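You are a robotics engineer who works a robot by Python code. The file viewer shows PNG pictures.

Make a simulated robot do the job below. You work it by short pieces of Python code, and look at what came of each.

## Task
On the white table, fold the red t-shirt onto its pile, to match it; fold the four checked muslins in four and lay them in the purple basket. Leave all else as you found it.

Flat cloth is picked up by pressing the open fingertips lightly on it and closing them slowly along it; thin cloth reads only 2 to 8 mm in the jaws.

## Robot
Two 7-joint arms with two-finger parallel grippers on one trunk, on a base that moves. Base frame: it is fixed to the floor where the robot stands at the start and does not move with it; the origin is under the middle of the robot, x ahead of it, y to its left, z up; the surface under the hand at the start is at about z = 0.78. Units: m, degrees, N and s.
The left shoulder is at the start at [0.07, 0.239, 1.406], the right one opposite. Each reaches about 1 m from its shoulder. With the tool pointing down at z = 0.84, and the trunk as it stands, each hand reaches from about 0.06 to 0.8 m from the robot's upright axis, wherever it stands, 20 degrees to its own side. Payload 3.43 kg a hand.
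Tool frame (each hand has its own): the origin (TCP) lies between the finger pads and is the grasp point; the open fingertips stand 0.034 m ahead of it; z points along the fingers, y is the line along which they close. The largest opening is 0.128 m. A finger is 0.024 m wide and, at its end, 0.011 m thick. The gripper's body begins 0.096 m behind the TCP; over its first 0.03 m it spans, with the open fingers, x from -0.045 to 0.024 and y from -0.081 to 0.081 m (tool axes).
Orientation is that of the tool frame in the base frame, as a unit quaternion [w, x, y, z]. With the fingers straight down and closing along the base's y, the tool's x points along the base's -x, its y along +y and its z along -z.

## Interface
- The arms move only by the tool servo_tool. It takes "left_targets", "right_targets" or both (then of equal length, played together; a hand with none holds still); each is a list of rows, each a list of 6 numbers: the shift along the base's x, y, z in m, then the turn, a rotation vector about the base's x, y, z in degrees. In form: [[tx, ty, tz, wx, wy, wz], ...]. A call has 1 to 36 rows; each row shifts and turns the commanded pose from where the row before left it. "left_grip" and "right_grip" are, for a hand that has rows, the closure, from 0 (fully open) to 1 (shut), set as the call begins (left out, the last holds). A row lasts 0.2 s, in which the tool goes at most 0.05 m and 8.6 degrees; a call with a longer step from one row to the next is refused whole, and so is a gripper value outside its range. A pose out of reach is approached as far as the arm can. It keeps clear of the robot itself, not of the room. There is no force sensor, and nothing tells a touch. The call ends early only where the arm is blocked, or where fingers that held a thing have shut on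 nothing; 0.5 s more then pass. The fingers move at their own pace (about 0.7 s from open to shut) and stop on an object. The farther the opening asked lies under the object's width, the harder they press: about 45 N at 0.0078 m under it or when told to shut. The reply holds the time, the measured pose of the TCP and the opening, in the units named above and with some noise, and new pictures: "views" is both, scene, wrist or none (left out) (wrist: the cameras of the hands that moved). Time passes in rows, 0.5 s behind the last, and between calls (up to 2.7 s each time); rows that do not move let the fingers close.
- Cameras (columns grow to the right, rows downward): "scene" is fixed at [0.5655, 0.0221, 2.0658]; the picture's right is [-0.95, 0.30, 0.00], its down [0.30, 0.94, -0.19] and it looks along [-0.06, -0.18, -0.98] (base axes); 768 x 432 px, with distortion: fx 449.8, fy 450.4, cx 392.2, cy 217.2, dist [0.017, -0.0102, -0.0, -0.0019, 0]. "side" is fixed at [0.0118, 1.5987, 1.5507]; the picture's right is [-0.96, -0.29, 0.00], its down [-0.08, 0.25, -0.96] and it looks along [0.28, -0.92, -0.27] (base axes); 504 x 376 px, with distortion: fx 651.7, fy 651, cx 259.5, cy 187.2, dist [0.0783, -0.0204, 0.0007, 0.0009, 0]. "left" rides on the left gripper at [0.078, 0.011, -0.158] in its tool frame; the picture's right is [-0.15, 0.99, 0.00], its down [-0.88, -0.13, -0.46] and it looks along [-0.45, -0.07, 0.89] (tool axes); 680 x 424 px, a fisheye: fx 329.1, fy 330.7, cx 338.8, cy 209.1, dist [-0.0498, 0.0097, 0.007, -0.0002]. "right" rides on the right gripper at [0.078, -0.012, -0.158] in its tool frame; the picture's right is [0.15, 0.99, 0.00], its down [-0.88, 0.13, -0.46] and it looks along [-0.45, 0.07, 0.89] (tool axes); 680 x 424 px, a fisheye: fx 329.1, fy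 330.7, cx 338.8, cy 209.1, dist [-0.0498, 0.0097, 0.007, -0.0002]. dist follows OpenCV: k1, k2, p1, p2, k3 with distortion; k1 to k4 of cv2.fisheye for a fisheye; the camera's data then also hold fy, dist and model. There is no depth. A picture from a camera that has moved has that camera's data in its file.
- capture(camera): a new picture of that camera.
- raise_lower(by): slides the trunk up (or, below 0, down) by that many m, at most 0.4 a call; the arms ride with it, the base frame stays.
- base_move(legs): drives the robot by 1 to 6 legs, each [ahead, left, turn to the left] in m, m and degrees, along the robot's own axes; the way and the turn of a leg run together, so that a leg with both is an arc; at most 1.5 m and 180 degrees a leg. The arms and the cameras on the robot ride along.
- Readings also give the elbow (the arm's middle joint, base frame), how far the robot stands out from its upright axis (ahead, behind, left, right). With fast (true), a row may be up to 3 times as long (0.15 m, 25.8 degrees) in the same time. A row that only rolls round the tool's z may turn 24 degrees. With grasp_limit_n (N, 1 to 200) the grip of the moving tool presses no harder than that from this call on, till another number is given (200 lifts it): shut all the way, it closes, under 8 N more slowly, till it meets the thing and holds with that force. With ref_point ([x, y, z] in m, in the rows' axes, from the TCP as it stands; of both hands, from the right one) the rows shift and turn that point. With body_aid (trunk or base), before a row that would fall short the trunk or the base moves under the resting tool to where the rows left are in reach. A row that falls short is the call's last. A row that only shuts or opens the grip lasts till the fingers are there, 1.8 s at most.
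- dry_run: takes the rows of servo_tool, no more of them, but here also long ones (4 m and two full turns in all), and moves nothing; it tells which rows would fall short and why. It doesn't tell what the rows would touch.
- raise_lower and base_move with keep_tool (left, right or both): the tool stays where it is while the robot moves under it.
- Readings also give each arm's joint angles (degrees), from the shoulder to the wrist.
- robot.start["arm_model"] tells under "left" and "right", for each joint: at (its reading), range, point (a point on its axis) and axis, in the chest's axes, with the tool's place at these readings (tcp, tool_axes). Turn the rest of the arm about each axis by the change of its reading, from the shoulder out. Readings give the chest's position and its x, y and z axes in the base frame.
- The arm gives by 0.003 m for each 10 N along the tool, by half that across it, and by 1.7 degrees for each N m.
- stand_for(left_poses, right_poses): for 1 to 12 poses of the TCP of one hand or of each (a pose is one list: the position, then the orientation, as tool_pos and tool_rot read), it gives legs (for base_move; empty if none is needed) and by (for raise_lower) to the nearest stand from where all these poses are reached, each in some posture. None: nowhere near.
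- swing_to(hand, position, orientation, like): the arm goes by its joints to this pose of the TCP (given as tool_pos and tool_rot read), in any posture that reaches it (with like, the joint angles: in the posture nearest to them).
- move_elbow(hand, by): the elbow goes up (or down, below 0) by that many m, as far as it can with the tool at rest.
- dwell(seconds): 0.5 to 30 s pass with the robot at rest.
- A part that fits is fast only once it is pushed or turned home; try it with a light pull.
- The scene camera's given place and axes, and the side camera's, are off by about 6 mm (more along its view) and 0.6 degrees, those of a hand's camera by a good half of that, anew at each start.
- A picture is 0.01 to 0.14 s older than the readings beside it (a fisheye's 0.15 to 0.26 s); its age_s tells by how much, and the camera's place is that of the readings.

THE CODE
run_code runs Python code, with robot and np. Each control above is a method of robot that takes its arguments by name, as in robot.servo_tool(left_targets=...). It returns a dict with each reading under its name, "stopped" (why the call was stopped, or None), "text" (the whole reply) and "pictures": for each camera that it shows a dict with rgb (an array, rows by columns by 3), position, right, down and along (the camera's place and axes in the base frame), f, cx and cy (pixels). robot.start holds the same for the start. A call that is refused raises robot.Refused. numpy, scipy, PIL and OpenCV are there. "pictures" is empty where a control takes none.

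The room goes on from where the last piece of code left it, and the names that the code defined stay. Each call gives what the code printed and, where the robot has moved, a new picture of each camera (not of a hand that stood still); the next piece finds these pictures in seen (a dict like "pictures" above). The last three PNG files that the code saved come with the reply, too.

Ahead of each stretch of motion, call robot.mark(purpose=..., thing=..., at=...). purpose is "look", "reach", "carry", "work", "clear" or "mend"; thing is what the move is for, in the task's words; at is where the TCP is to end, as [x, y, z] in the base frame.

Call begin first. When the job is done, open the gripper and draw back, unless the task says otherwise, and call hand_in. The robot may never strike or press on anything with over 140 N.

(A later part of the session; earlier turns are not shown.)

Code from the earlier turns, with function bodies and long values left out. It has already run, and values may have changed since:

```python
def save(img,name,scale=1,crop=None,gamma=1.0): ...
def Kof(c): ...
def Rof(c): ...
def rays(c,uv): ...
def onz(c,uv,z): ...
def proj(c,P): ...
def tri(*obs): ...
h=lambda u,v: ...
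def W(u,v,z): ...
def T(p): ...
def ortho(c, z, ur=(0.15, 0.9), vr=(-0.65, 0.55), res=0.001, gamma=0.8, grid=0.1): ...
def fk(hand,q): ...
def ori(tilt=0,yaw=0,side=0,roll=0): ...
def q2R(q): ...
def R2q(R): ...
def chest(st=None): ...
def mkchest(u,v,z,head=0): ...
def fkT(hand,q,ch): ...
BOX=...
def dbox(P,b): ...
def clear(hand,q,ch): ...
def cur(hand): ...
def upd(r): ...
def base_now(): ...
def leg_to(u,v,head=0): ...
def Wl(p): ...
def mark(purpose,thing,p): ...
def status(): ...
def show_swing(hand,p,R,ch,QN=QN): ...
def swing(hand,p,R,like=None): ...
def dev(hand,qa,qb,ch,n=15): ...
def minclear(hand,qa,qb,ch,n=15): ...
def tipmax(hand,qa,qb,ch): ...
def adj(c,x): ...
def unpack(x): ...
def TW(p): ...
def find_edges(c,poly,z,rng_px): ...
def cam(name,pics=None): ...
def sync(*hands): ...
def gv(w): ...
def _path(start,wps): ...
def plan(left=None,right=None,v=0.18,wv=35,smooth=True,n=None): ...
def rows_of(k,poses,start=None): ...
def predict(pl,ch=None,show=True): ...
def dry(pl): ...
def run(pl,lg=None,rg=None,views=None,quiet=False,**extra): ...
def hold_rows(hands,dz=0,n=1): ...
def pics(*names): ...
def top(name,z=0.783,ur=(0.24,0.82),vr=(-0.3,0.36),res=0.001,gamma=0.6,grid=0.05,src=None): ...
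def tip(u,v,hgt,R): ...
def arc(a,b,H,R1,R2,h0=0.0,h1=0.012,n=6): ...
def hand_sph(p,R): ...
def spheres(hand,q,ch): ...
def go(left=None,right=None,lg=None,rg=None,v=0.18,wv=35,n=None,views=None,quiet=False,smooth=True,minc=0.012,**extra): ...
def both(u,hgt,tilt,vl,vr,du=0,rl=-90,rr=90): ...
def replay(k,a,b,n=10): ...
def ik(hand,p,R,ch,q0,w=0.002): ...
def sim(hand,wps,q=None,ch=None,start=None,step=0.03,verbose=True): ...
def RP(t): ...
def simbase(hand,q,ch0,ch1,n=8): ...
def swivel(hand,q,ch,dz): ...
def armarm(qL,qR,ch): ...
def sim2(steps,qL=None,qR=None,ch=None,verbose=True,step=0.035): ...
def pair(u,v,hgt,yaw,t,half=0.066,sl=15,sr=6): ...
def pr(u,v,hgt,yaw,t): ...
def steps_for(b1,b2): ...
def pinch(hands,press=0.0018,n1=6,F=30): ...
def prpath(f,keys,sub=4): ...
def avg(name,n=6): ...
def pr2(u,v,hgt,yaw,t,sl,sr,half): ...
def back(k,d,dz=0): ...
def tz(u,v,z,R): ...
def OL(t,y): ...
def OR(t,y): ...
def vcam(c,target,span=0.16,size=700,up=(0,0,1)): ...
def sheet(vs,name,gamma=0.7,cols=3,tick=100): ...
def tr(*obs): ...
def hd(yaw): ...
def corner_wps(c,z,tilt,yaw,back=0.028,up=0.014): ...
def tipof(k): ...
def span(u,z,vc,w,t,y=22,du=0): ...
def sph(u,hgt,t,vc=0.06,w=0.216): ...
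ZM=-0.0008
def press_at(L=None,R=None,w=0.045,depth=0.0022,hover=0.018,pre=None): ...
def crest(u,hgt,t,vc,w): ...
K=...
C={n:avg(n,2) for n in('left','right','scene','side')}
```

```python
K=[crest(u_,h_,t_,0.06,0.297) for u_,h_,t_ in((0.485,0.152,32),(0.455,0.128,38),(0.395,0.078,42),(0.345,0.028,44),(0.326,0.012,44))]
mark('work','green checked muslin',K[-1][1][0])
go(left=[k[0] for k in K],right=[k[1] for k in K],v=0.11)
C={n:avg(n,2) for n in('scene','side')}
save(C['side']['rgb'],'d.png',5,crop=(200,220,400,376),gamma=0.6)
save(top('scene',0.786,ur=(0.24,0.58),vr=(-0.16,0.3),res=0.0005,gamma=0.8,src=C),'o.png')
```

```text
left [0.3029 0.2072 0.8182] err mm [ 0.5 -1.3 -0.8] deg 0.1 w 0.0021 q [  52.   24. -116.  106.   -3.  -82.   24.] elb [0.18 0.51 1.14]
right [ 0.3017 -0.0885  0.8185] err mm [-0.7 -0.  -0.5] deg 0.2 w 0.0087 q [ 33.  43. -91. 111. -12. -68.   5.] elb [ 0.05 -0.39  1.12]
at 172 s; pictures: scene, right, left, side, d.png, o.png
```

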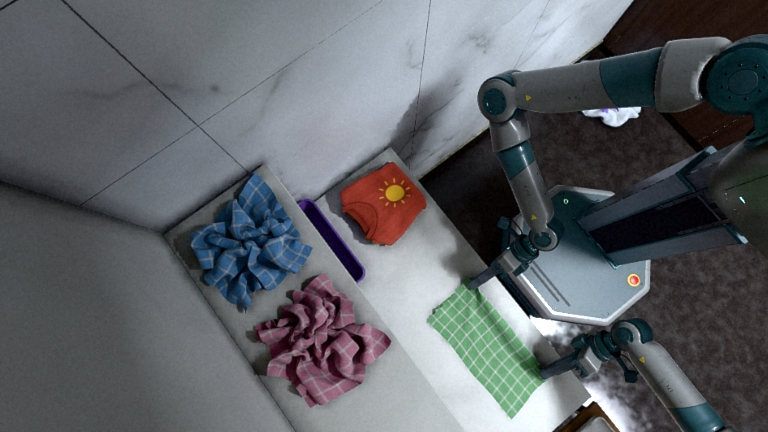

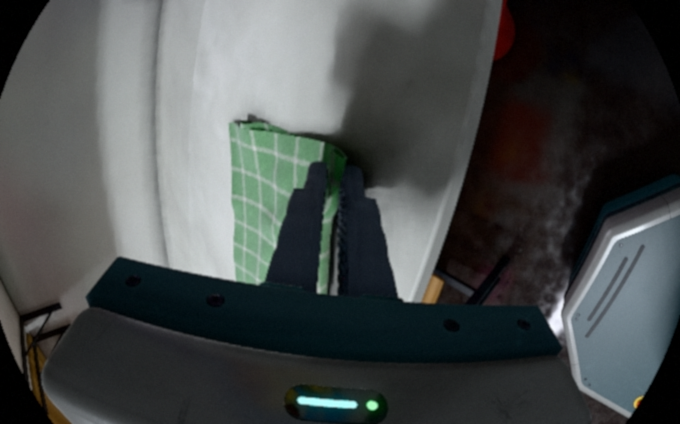

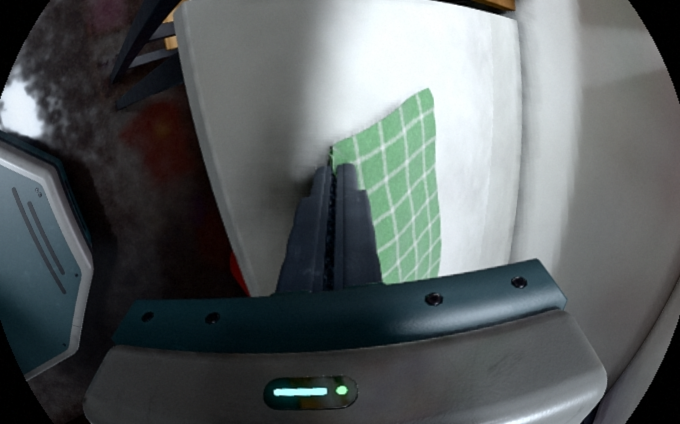

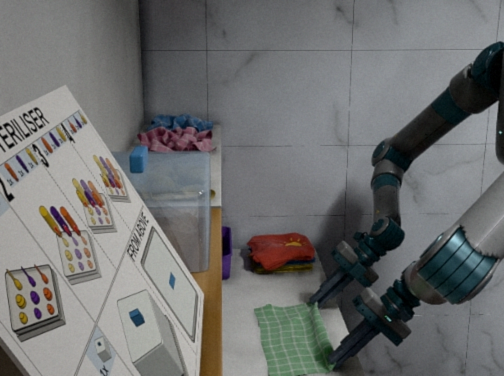

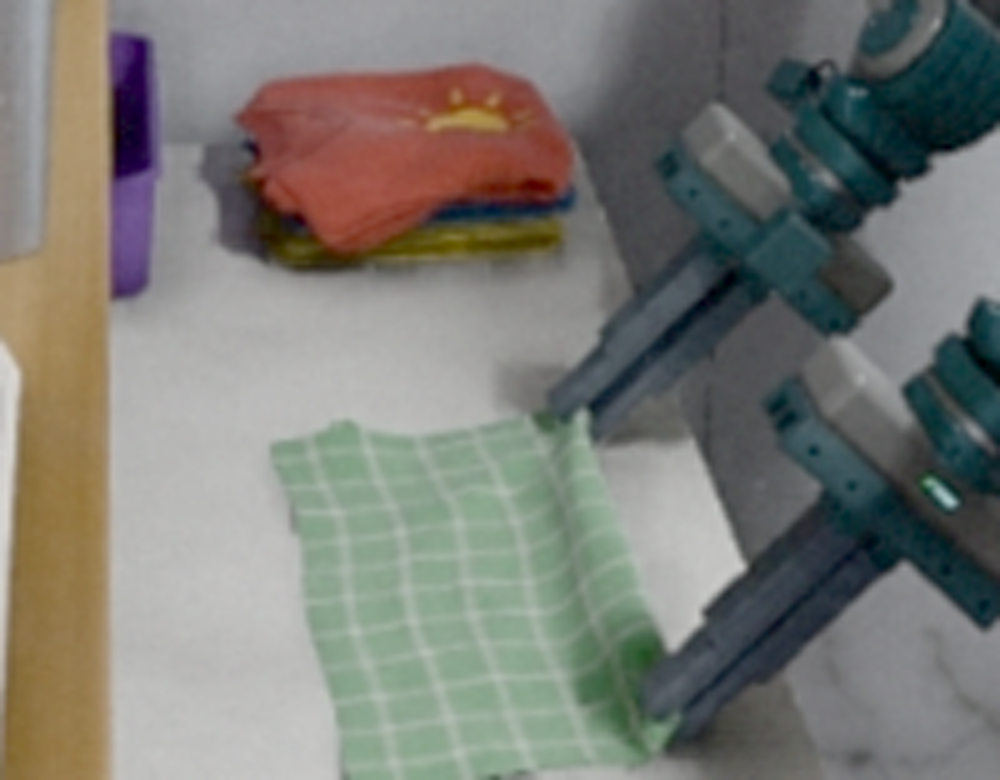

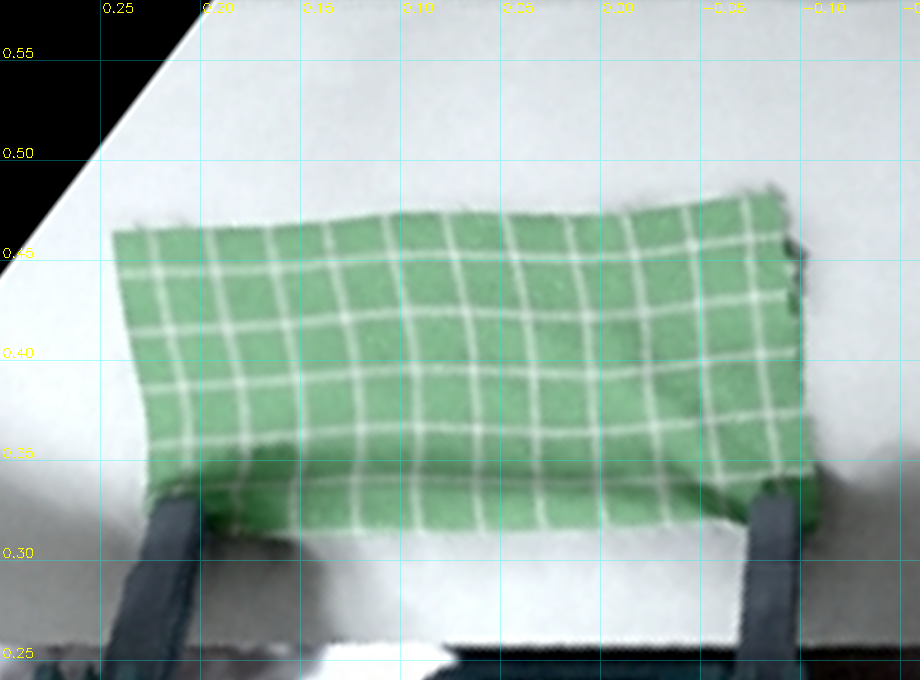

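```python
mark('clear','green checked muslin',[0.27,-0.09,0.85])
run(hold_rows(('left','right'),0.003,1),lg=0.022,rg=0.022,quiet=True)
def pm(u,v,hgt,yaw,t,half=0.062): return pair(u,v,hgt,yaw,t,half=half,sl=22,sr=6)
a=pm(0.392,0.068,0.045,95,0)
c1=crest(0.292,0.03,44,0.06,0.297); c2=crest(0.31,0.075,30,0.06,0.30)
WL=[c1[0],c2[0],tip(0.32,0.22,0.08,ori(22,0,0,-10)),a[0]]
WR=[c1[1],c2[1],tip(0.44,0.02,0.06,ori(8,0,0,15)),a[1]]
q_,worst=sim2([('m',l,r) for l,r in zip(WL,WR)])
if min(worst.values())>0.008:
    mark('reach','green checked muslin',a[1][0])
    go(left=WL,right=WR,v=0.17,wv=42)
    C={n:avg(n,2) for n in('left','right','scene','side')}
    save(np.hstack([top(n,0.785,ur=(0.26,0.54),vr=(-0.15,0.29),res=0.0007,src=C) for n in('scene','left','right')]),'o.png')
```

```text
m L [0.27 0.21 0.84] [  51   25 -117  112   -5  -88   25] [0.17 0.51 1.14] R [ 0.27 -0.09  0.84] [ 32  45 -92 117 -14 -73   5] [ 0.04 -0.4   1.13] {}
m L [0.29 0.21 0.89] [  60   27 -110  117   20  -82   16] [0.21 0.53 1.2 ] R [ 0.29 -0.09  0.89] [ 43  46 -88 121  15 -76  -5] [ 0.09 -0.41  1.17] {}
m L [0.31 0.22 0.89] [ 43  30 -81 115  25 -88  71] [0.14 0.55 1.13] R [0.44 0.02 0.88] [ 44  18 -61  82  40 -87  36] [ 0.17 -0.23  1.12] {}
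m L [0.32 0.06 0.86] [ 40   7 -80  94  19 -92  84] [0.15 0.38 1.08] R [0.45 0.07 0.86] [ 45  10 -60  71  38 -86  43] [ 0.18 -0.16  1.12] {'arms': 0.014, '_p': (0, 10)}
left [0.3171 0.0612 0.8575] err mm [-0.4 -0.3 -1.5] deg 0.3 w 0.022 q [ 40.   7. -80.  94.  18. -93.  84.] elb [0.15 0.38 1.08]
right [0.4492 0.0735 0.8615] err mm [-1.   0.4  0.2] deg 0.3 w 0.0219 q [ 45.  10. -59.  72.  38. -87.  44.] elb [ 0.18 -0.17  1.11]
at 177 s; pictures: scene, right, left, side, o.png
```

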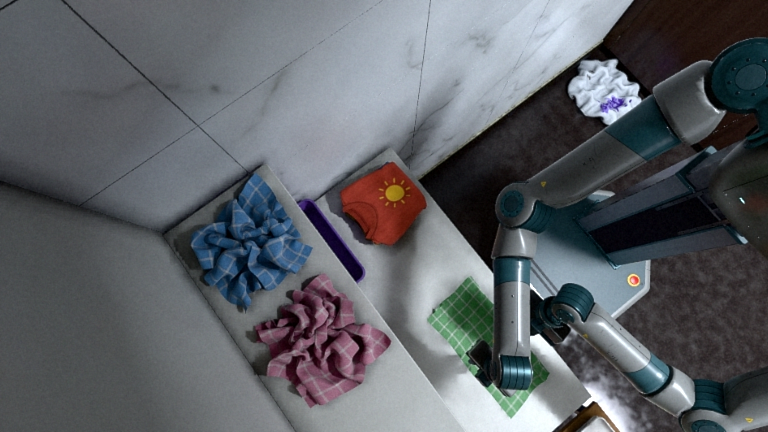

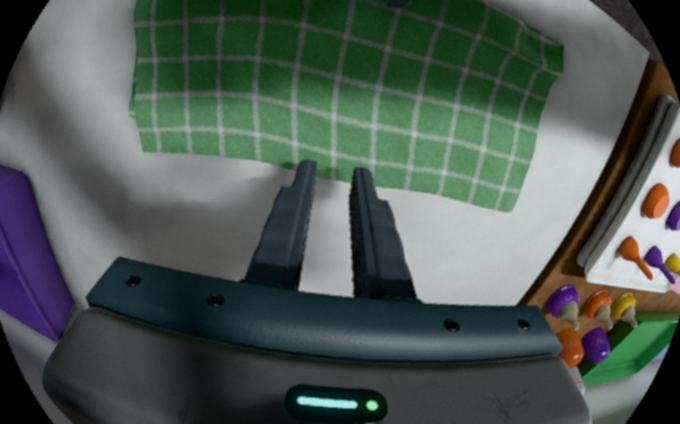

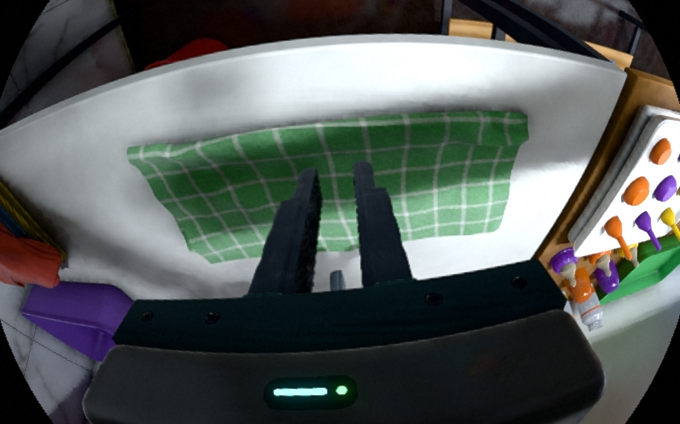

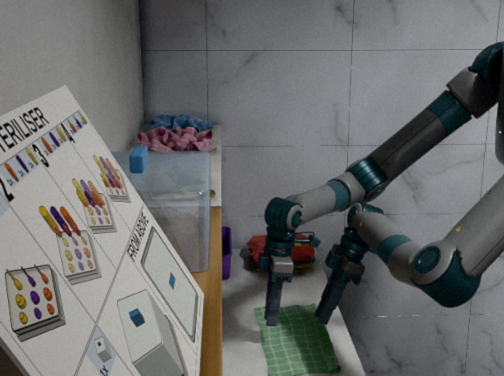

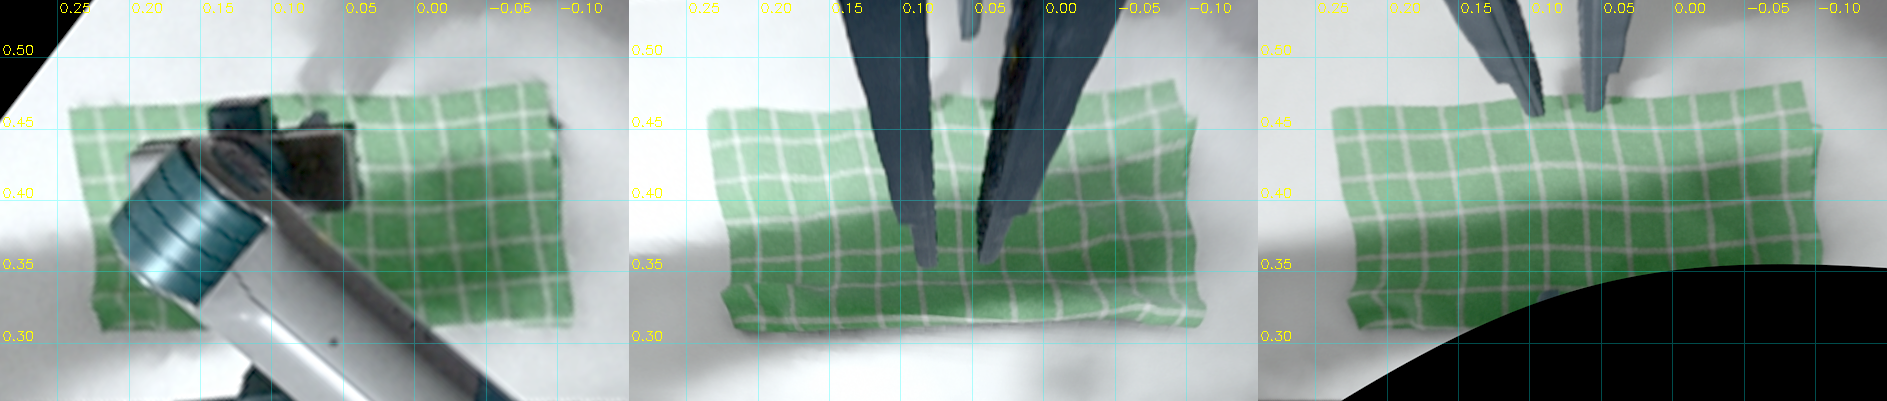

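```python
def pair_press(f,u,v,yaw,hl,hr,w=0.045):
    a=f(u,v,0.018,yaw,0); b=f(u,v,0,yaw,0)
    return go(left=[a[0],(b[0][0]+[0,0,hl],b[0][1])],right=[a[1],(b[1][0]+[0,0,hr],b[1][1])],lg=w,rg=w,v=[0.07,0.04])
mark('reach','green checked muslin',[0.45,0.074,0.815])
pair_press(pm,0.389,0.0665,97,0.001,-0.0015)
mark('work','green checked muslin',[0.45,0.074,0.816])
pinch(('left','right'),F=200)
```

```text
left [0.3147 0.0568 0.8174] err mm [-0.1 -0.6  2.4] deg 0.4 w 0.0448 q [ 37.   6. -80.  88.  15. -88.  85.] elb [0.13 0.37 1.06]
right [0.4461 0.0743 0.8165] err mm [-0.9  0.6  1.7] deg 0.1 w 0.0448 q [ 43.   9. -60.  66.  36. -81.  40.] elb [ 0.17 -0.15  1.1 ]
mid [0.003, 0.0091]
left [0.3152 0.0557 0.8175] err mm [ 0.4 -1.7  0.9] deg 0.4 w 0.0023 q [ 37.   6. -80.  88.  15. -88.  86.] elb [0.13 0.37 1.06]
right [0.4459 0.0739 0.8165] err mm [-1.1  0.3  0.7] deg 0.3 w 0.0023 q [ 43.   8. -60.  66.  36. -81.  40.] elb [ 0.17 -0.15  1.1 ]
at 183 s; pictures: scene, right, left, side
```

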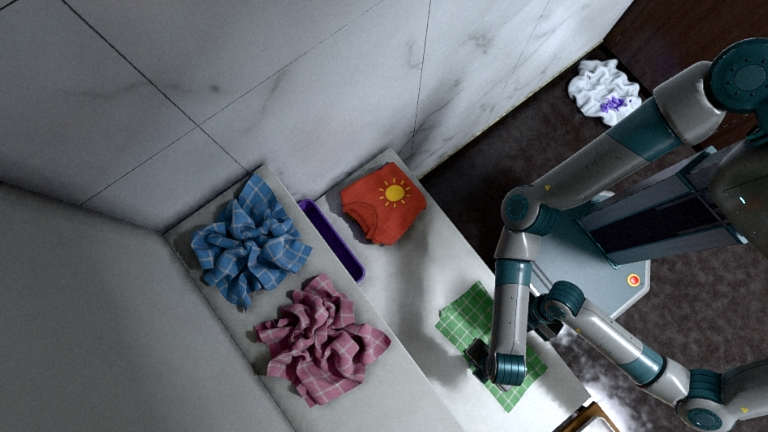

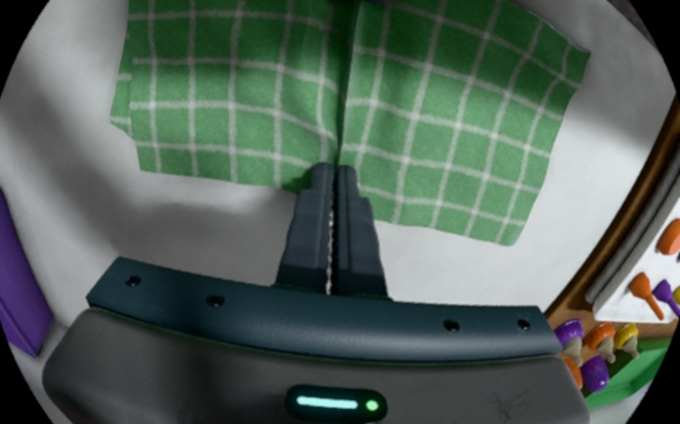

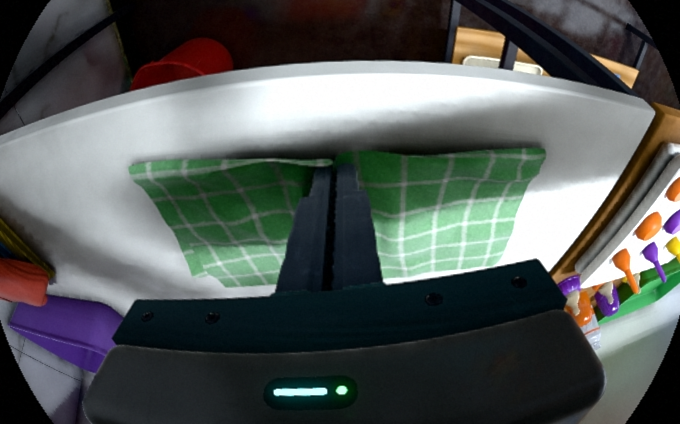

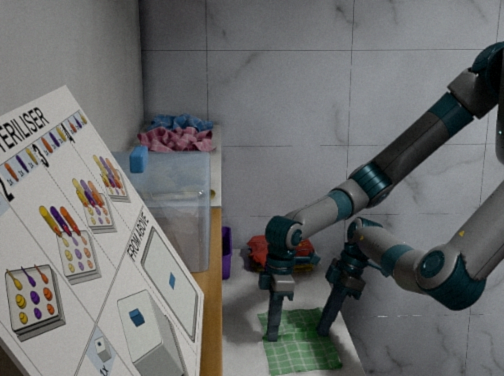

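```python
K=[(0.389,0.0665,0.002,97,0),(0.389,0.0665,0.075,97,0)]
mark('work','green checked muslin',pm(*K[-1])[1][0])
go(**prpath(pm,K,1),v=0.08)
C={n:avg(n,3) for n in('left','right','scene','side')}
save(C['side']['rgb'],'d.png',8,crop=(235,280,360,376),gamma=0.6)
save(C['scene']['rgb'],'s.png',6,crop=(420,270,570,420),gamma=0.8)
```

```text
left [0.3151 0.0565 0.8876] err mm [ 0.2 -0.9 -1.4] deg 0.4 w 0.0023 q [ 40.   6. -78.  98.  18. -98.  86.] elb [0.15 0.38 1.08]
right [0.4463 0.0739 0.891 ] err mm [-0.7  0.2 -0.3] deg 0.3 w 0.0023 q [ 46.  11. -59.  77.  40. -91.  44.] elb [ 0.19 -0.18  1.12]
at 185 s; pictures: scene, right, left, side, d.png, s.png
```

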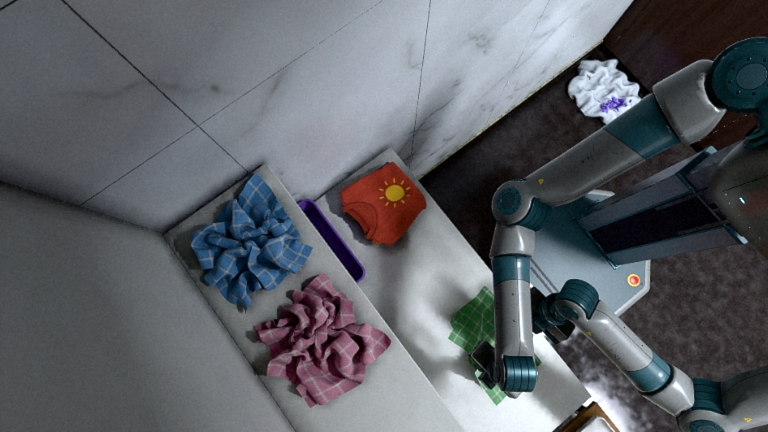

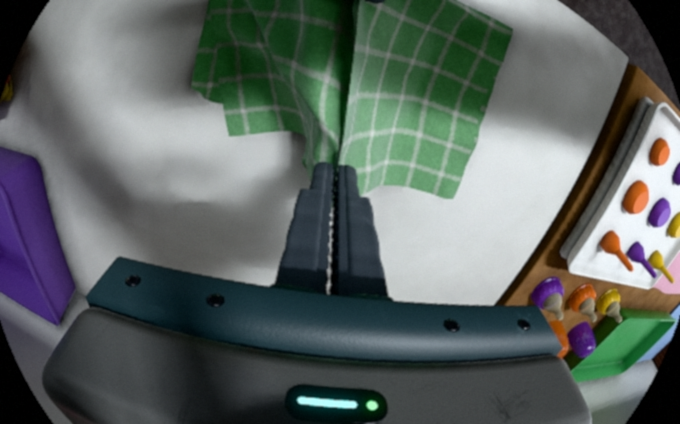

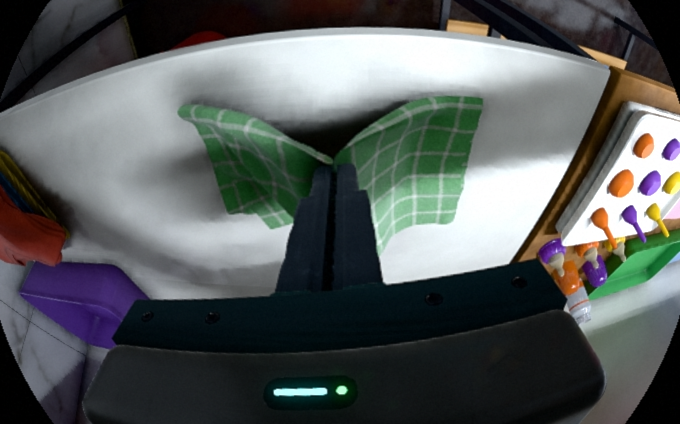

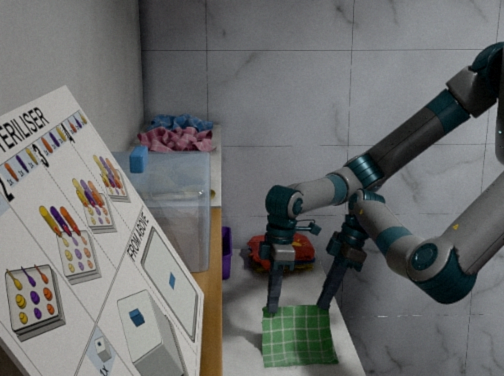

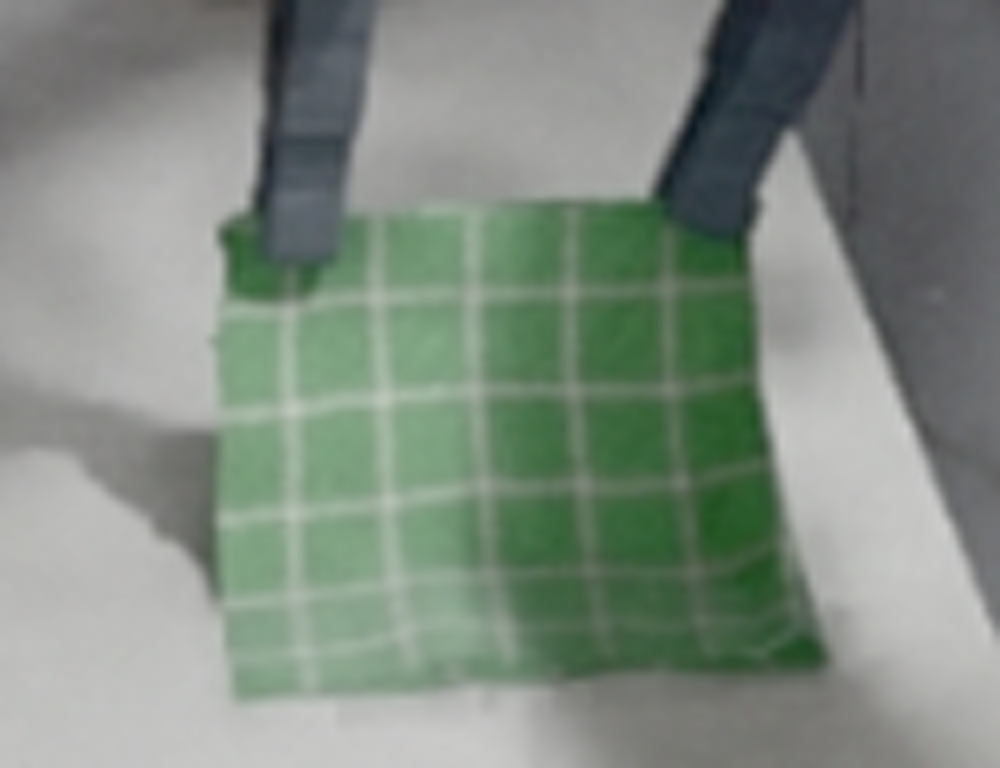

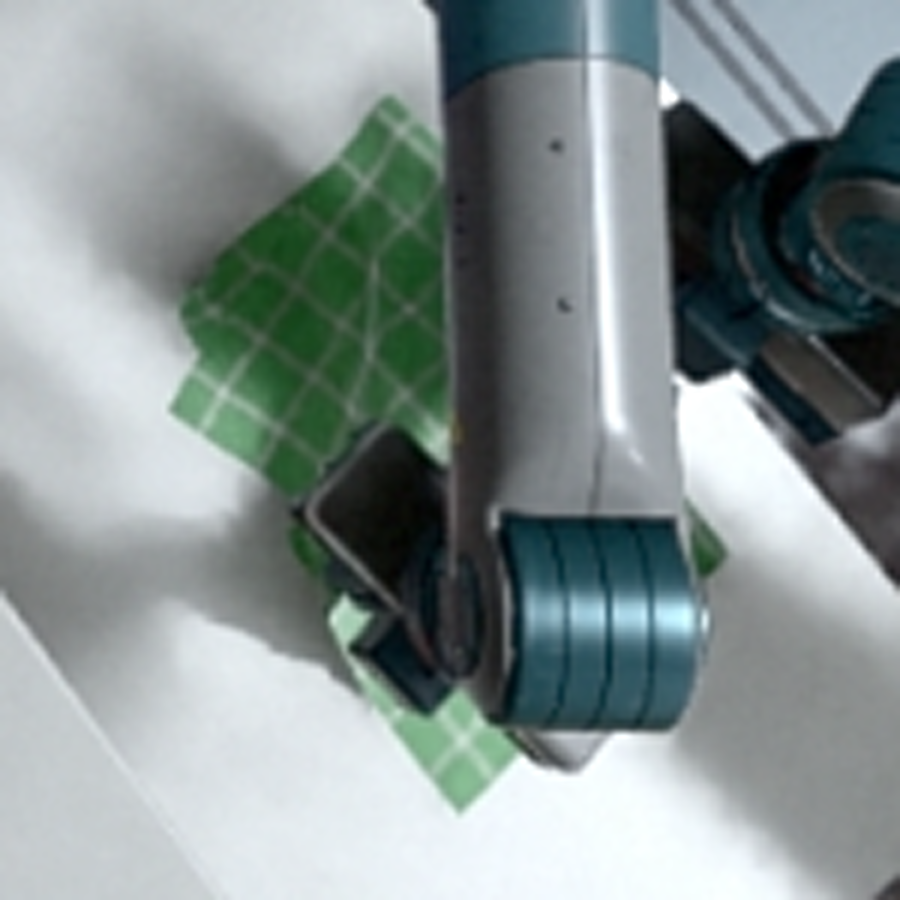

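```python
BOX['basket']=((0.54,-0.545,0.78),(0.8,-0.282,0.857)); BOX['pile']=((0.28,-0.52,0.78),(0.49,-0.31,0.85))
VB_=-0.412
def rel(K,b0,b1):
    """pair parameters that, riding on the base from b0 to b1, become K"""
    a=np.radians(b0[2]-b1[2]); Rz=np.array([[np.cos(a),-np.sin(a)],[np.sin(a),np.cos(a)]])
    c=np.array(b0[:2])+Rz@(np.array(K[:2])-b1[:2]); return (c[0],c[1],K[2],K[3]+b0[2]-b1[2],K[4])
def lay_keys(h0=0.0,v=VB_,yaw=0): return [(0.63,v,0.235,yaw,63),(0.725,v,0.175+h0,yaw,64),(0.722,v,0.152+h0,yaw,60),(0.678,v,0.105+h0,yaw,46),(0.632,v,0.045+h0,yaw,30),(0.612,v,0.017+h0,yaw,22)]
for b1 in ((-0.04,0.03,-22),(-0.03,0.05,-28),(-0.02,0.02,-15)):
    b0=base_now(); ENT=(0.53,VB_,0.245,0,55); pre=rel(ENT,b0,b1); print(b1,np.round(pre,3))
    steps=[('m',*pm(0.389,0.0665,0.17,97,0)),('m',*pm(0.43,0.02,0.215,62,25)),('m',*pm(*pre)),('b',mkchest(b1[0],b1[1],1.405,b1[2]),False)]+[('m',*pm(*k)) for k in lay_keys()]
    q_,worst=sim2(steps,verbose=b1[2]==-22); print({a:b for a,b in worst.items() if b<0.04})
```

```text
(-0.04, 0.03, -22) [ 0.492 -0.075  0.245 21.6   55.   ]
m L [0.31 0.06 0.98] [  47    6  -74  107   26 -109   87] [0.19 0.37 1.12] R [0.45 0.07 0.99] [  51   12  -56   85   44 -101   47] [ 0.21 -0.18  1.15] {'arms': 0.019, '_p': (4, 10)}
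m L [0.36 0.04 1.03] [  63    2  -89  101   33 -108   59] [0.26 0.34 1.21] R [ 0.47 -0.02  1.03] [ 40  23 -34  97  47 -91  69] [ 0.15 -0.27  1.11] {'arms': 0.012, '_p': (4, 10)}
m L [ 0.44 -0.02  1.05] [  75   -1 -111   96   15  -87   34] [0.28 0.32 1.28] R [ 0.49 -0.14  1.05] [ 16  24 -12 112  24 -66  93] [ 0.01 -0.28  1.03] {'arms': 0.01, '_p': (4, 10)}
b L [ 0.5  -0.33  1.05] [  75   -1 -111   96   15  -87   34] [0.48 0.03 1.29] R [ 0.5  -0.47  1.05] [ 16  24 -12 112  24 -66  93] [ 0.   -0.42  1.04] {'arms': 0.019, '_p': (4, 10)}
m L [ 0.6  -0.34  1.03] [  75    0 -115   82    9  -76   33] [0.48 0.04 1.28] R [ 0.6  -0.47  1.03] [ 24  17 -15  93  22 -49  88] [ 0.07 -0.4   1.04] {'lshelf': 0.023, 'rshelf': 0.026, 'arms': 0.019, '_p': (4, 10)}
m L [ 0.7  -0.34  0.97] [  70   -2 -117   58    5  -57   34] [0.46 0.03 1.25] R [ 0.69 -0.47  0.97] [ 34  11 -19  65  24 -31  82] [ 0.15 -0.38  1.07] {'lshelf': 0.02, 'rshelf': 0.029, 'arms': 0.019, '_p': (4, 10)}
m L [ 0.69 -0.34  0.95] [  69   -3 -116   56    8  -53   33] [0.46 0.03 1.24] R [ 0.69 -0.47  0.95] [ 35  10 -20  62  24 -34  82] [ 0.16 -0.38  1.08] {'lshelf': 0.02, 'arms': 0.019, '_p': (4, 10)}
m L [ 0.66 -0.34  0.91] [  68   -2 -114   58   21  -48   28] [0.46 0.04 1.24] R [ 0.65 -0.47  0.91] [ 35  11 -21  64  21 -48  84] [ 0.15 -0.38  1.08] {'lshelf': 0.023, 'arms': 0.019, '_p': (4, 10)}
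m L [ 0.62 -0.34  0.85] [  65   -3 -111   52   40  -40   16] [0.45 0.04 1.22] R [ 0.62 -0.47  0.86] [ 37  11 -24  58  20 -60  84] [ 0.17 -0.39  1.09] {'lshelf': 0.026, 'arms': 0.019, '_p': (4, 10)}
m L [ 0.6  -0.34  0.83] [  63   -4 -109   47   53  -37    4] [0.44 0.03 1.21] R [ 0.6  -0.47  0.83] [ 40  10 -25  51  20 -64  83] [ 0.18 -0.38  1.1 ] {'lshelf': 0.032, 'lbasket': 0.036, 'lpile': 0.036, 'arms': 0.019, '_p': (4, 10)}
{'lshelf': 0.02, 'lbasket': 0.036, 'lpile': 0.036, 'rshelf': 0.026, 'arms': 0.01}
(-0.03, 0.05, -28) [ 0.51  -0.024  0.245 27.6   55.   ]
{'lshelf': 0.0, 'lbasket': 0.036, 'lpile': 0.036, 'rshelf': 0.026, 'arms': 0.012}
(-0.02, 0.02, -15) [ 0.44  -0.153  0.245 14.6   55.   ]
{'lshelf': 0.023, 'lbasket': 0.036, 'lpile': 0.036, 'rshelf': 0.026, 'rwall': 0.037, 'arms': 0.007}
at 185 s; pictures: none, as the robot has not moved
```

```python
def lay_keys(h0=0.0,v=VB_,yaw=0): return [(0.63,v,0.225,yaw,66),(0.725,v,0.175+h0,yaw,65),(0.722,v,0.152+h0,yaw,60),(0.678,v,0.105+h0,yaw,46),(0.632,v,0.045+h0,yaw,30),(0.612,v,0.017+h0,yaw,22)]
def fine(f,keys,sub=2):
    d=prpath(f,keys,sub); return [('m',l,r) for l,r in zip(d['left'],d['right'])]
for b1 in ((-0.07,0.0,-18),(-0.07,-0.02,-15),(-0.09,0.0,-22),(-0.06,0.0,-12)):
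    b0=base_now(); ENT=(0.51,VB_,0.245,0,55); pre=rel(ENT,b0,b1); print(b1,np.round(pre,3))
    steps=fine(pm,[(0.389,0.0665,0.075,97,0),(0.389,0.0665,0.17,97,0),(0.42,0.0,0.215,62,25),pre],3)+[('b',mkchest(b1[0],b1[1],1.405,b1[2]),False)]+fine(pm,[ENT]+lay_keys(),1)
    q_,worst=sim2(steps,verbose=False); print({a:b for a,b in worst.items() if b<0.06},q_['left'].round(),q_['right'].round())
```

```text
(-0.07, 0.0, -18) [ 0.477 -0.091  0.245 17.6   55.   ]
{'lshelf': 0.039, 'lbasket': 0.036, 'lpile': 0.036, 'rshelf': 0.041, 'rwall': 0.036, 'rbasket': 0.046, 'rpile': 0.042, 'arms': 0.018, '-err': 0.05} [  63.   -7. -112.   40.   63.  -32.   -7.] [ 40.  10. -23.  51.  18. -64.  86.]
(-0.07, -0.02, -15) [ 0.459 -0.107  0.245 14.6   55.   ]
{'lshelf': 0.039, 'lbasket': 0.036, 'lpile': 0.036, 'rshelf': 0.041, 'rwall': 0.021, 'rbasket': 0.046, 'rpile': 0.042, 'arms': 0.018, '-err': 0.05} [  64.   -8. -113.   40.   64.  -32.   -8.] [ 36.  12. -21.  57.  17. -67.  88.]
(-0.09, 0.0, -22) [ 0.509 -0.036  0.245 21.6   55.   ]
{'lshelf': 0.039, 'lbasket': 0.036, 'lpile': 0.036, 'rshelf': 0.041, 'rwall': 0.045, 'rbasket': 0.046, 'rpile': 0.042, 'arms': 0.018, '-err': 0.05} [  64.   -2. -112.   41.   64.  -32.   -6.] [ 48.   3. -27.  34.  19. -57.  83.]
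(-0.06, 0.0, -12) [ 0.44  -0.163  0.245 11.6   55.   ]
{'lshelf': 0.039, 'lbasket': 0.036, 'lpile': 0.036, 'rshelf': 0.041, 'rwall': 0.027, 'rbasket': 0.046, 'rpile': 0.042, 'arms': 0.018, '-err': 0.05} [  60.  -17. -107.   28.   67.  -33.  -20.] [ 33.  16. -18.  62.  18. -69.  87.]
at 185 s; pictures: none, as the robot has not moved
```

```python
BB=(-0.075,0.005,-20); ENT=(0.50,VB_,0.245,0,55)
pre=rel(ENT,base_now(),BB)
K=[(0.389,0.0665,0.075,97,0),(0.389,0.0665,0.17,97,0),(0.42,0.01,0.215,62,25),pre]
mark('carry','green checked muslin',pm(*pre)[1][0])
go(**prpath(pm,K,4),v=0.12,wv=35)
C={n:avg(n,3) for n in('left','right','scene','side')}
save(C['side']['rgb'],'d.png',6,crop=(200,200,360,376),gamma=0.6)
```

```text
left [ 0.4311 -0.0134  1.0443] err mm [-0.4 -1.3 -1.3] deg 0.2 w 0.0023 q [  80.   -2. -117.   99.   18.  -86.   41.] elb [0.29 0.31 1.32]
right [ 0.4732 -0.1388  1.0463] err mm [-1.2 -0.6 -0.6] deg 0.2 w 0.0023 q [ 14.  24. -13. 116.  20. -67.  97.] elb [-0.   -0.29  1.03]
at 190 s; pictures: scene, right, left, side, d.png
```

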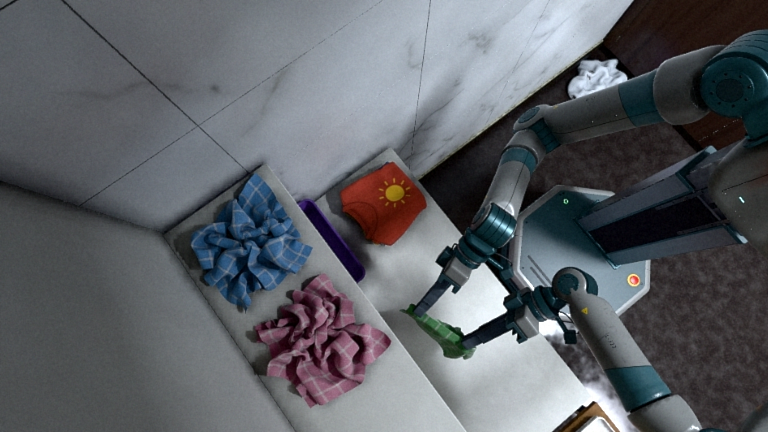

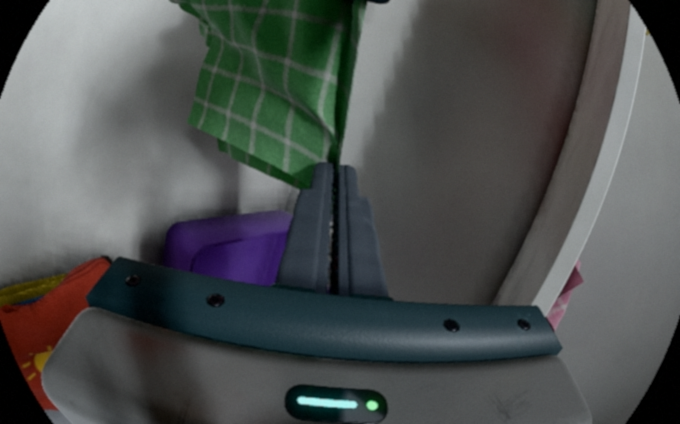

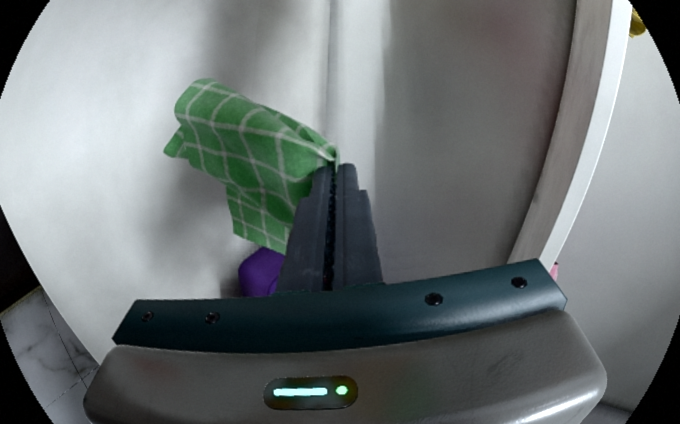

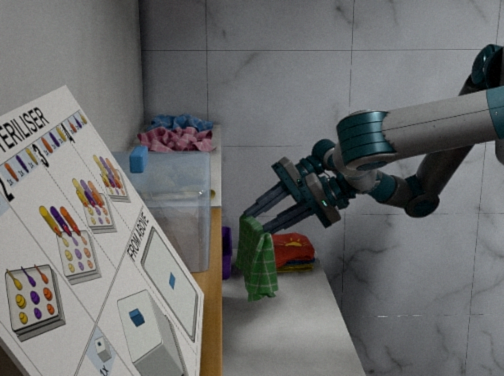

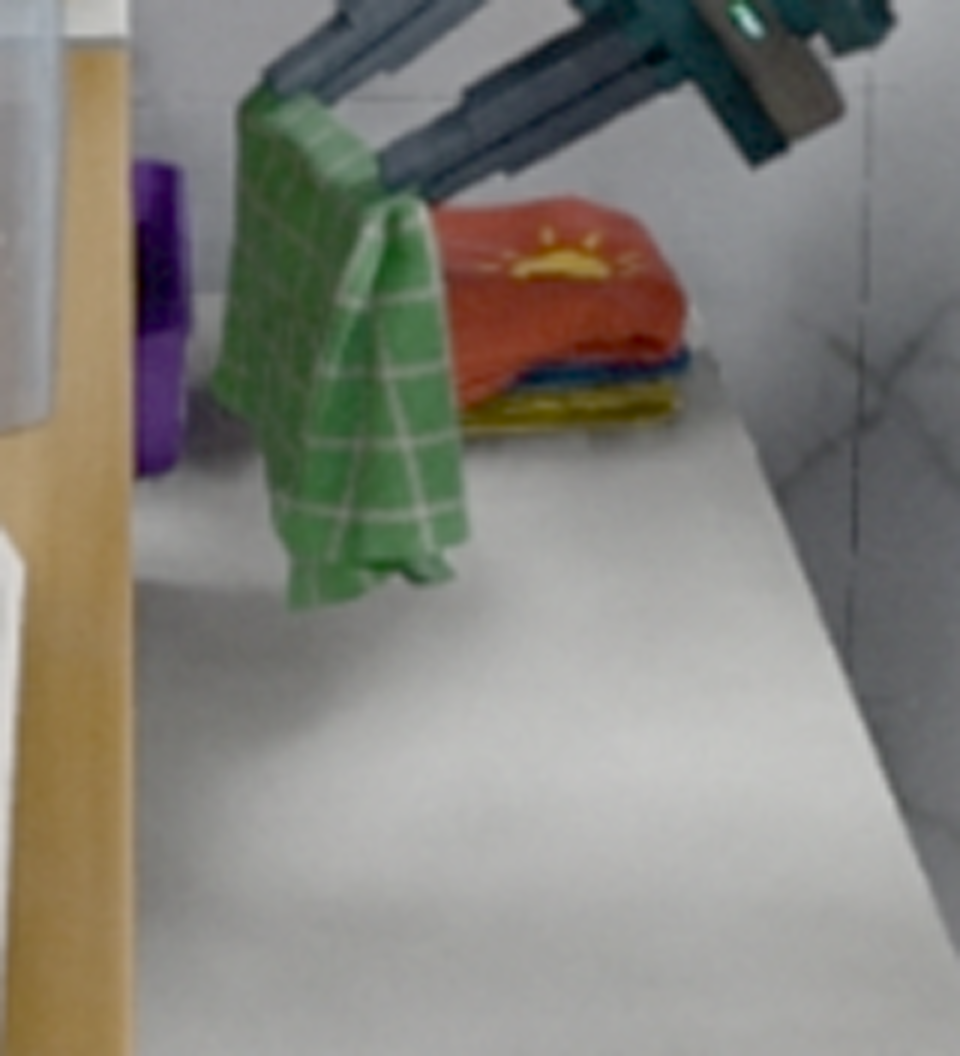

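```python
c=(tipof('left')+tipof('right'))/2-[0,0,0.08]
sheet([vcam(cam(n,C),c,0.3,650,up=(0.3,0,1)) for n in('left','right','side')],'v.png')
```

```text
at 190 s; pictures: v.png
```

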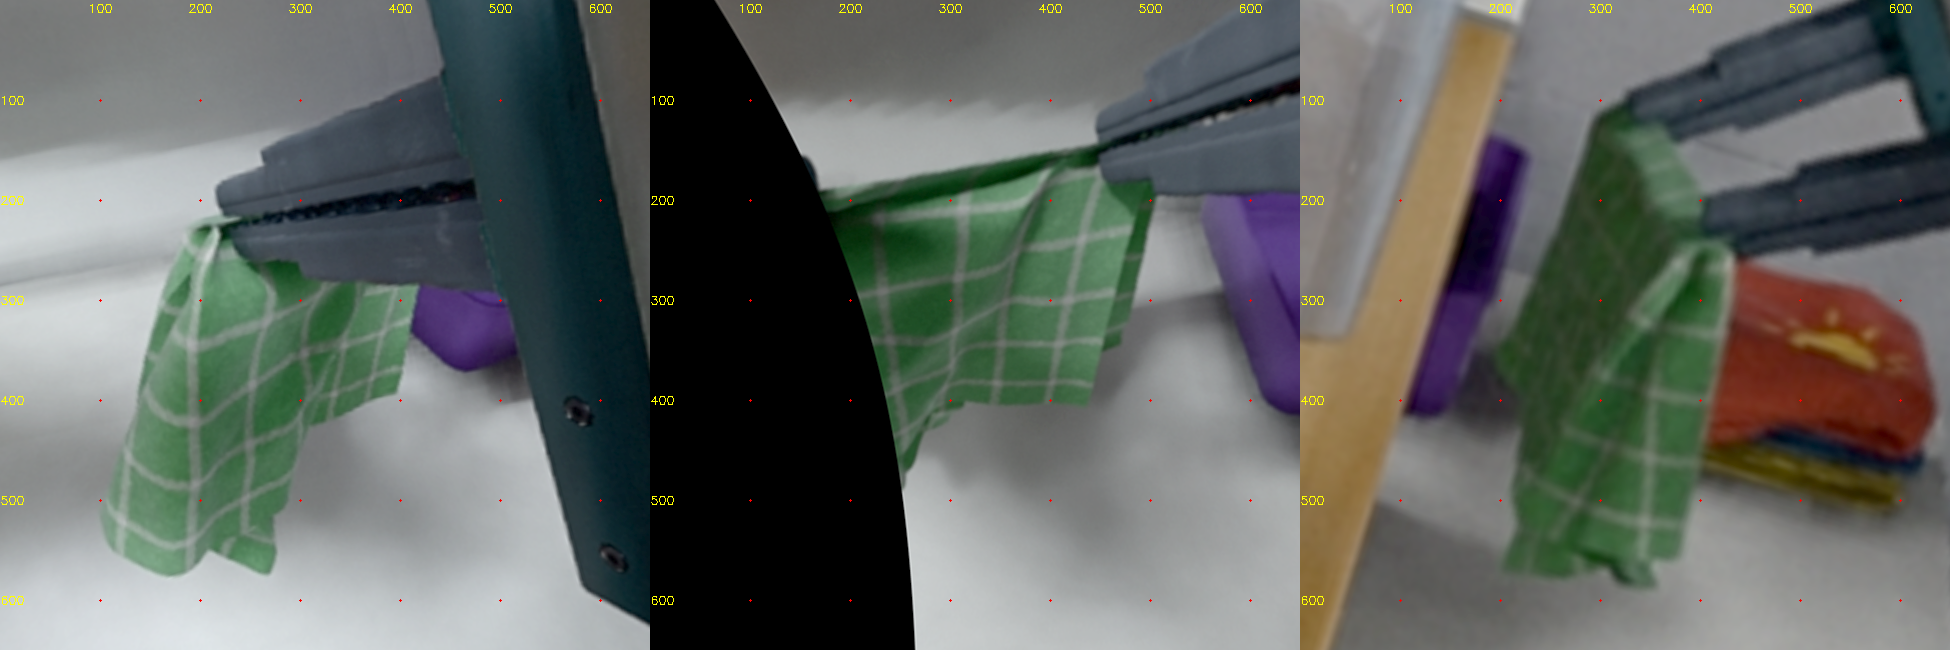

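```python
VV=[vcam(cam(n,C),c,0.3,650,up=(0.3,0,1)) for n in('left','right','side')]
print(tipof('left'),tipof('right'))
print('poke',tr((VV[0],(272,572)),(VV[2],(355,587))),tr((VV[0],(272,572)),(VV[2],(205,572))))
print('near outer right corner',tr((VV[0],(398,393)),(VV[1],(440,404))))
print('tube bottom',tr((VV[0],(175,575)),(VV[2],(382,558))))
```

```text
[ 0.4597 -0.0168  1.0263] [ 0.5005 -0.133   1.027 ]
poke (array([ 0.4323, -0.0328,  0.8431]), [0.0002, 0.0002]) (array([ 0.4786, -0.062 ,  0.7994]), [0.0242, 0.0242])
near outer right corner (array([ 0.4793, -0.1367,  0.8826]), [0.0024, 0.0024])
tube bottom (array([0.4296, 0.0186, 0.8845]), [0.0003, 0.0003])
at 190 s; pictures: none, as the robot has not moved
```

```python
status()
yw=pre[3]; e_=hd(yw)
def kk(s,hgt,t): return (0.49+s*e_[0],-0.07+s*e_[1],hgt,yw,t)
K=[pre,kk(0.02,0.185,52),kk(0.0,0.15,50),kk(-0.06,0.10,47),kk(-0.125,0.04,45),kk(-0.16,0.017,42)]
mark('look','green checked muslin',pm(*K[-1])[1][0])
go(**prpath(pm,K,2),v=0.11,wv=35)
C={n:avg(n,3) for n in('left','right','scene','side')}
save(C['side']['rgb'],'d.png',9,crop=(235,260,360,345),gamma=0.6)
save(np.hstack([top(n,0.788,ur=(0.27,0.57),vr=(-0.26,0.06),res=0.0005,gamma=0.7,src=C) for n in('scene','left','right')]),'o.png')
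```

```text
t 189.8 base [-0.201  0.126 -0.4  ] chest z 1.405
left [ 0.4311 -0.0134  1.0443] z [ 0.84 -0.1  -0.53] y [0.54 0.19 0.82] w 0.0023 q [  80.   -2. -117.   99.   18.  -86.   41.] elb [0.29 0.31 1.32] {}
right [ 0.4732 -0.1388  1.0463] z [ 0.8   0.17 -0.57] y [0.54 0.19 0.82] w 0.0023 q [ 14.  24. -13. 116.  20. -67.  97.] elb [-0.   -0.29  1.03] {}
left [ 0.294  -0.0612  0.822 ] err mm [-0.3 -0.9 -0.9] deg 0.4 w 0.0023 q [  54.   -9. -121.   82.    7.  -79.   46.] elb [0.2  0.26 1.14]
right [ 0.3363 -0.1864  0.8243] err mm [-1.3 -0.1 -0.3] deg 0.4 w 0.0023 q [ -7.  28. -14. 106.  18. -49.  94.] elb [-0.15 -0.31  1.02]
at 193 s; pictures: scene, right, left, side, d.png, o.png
```

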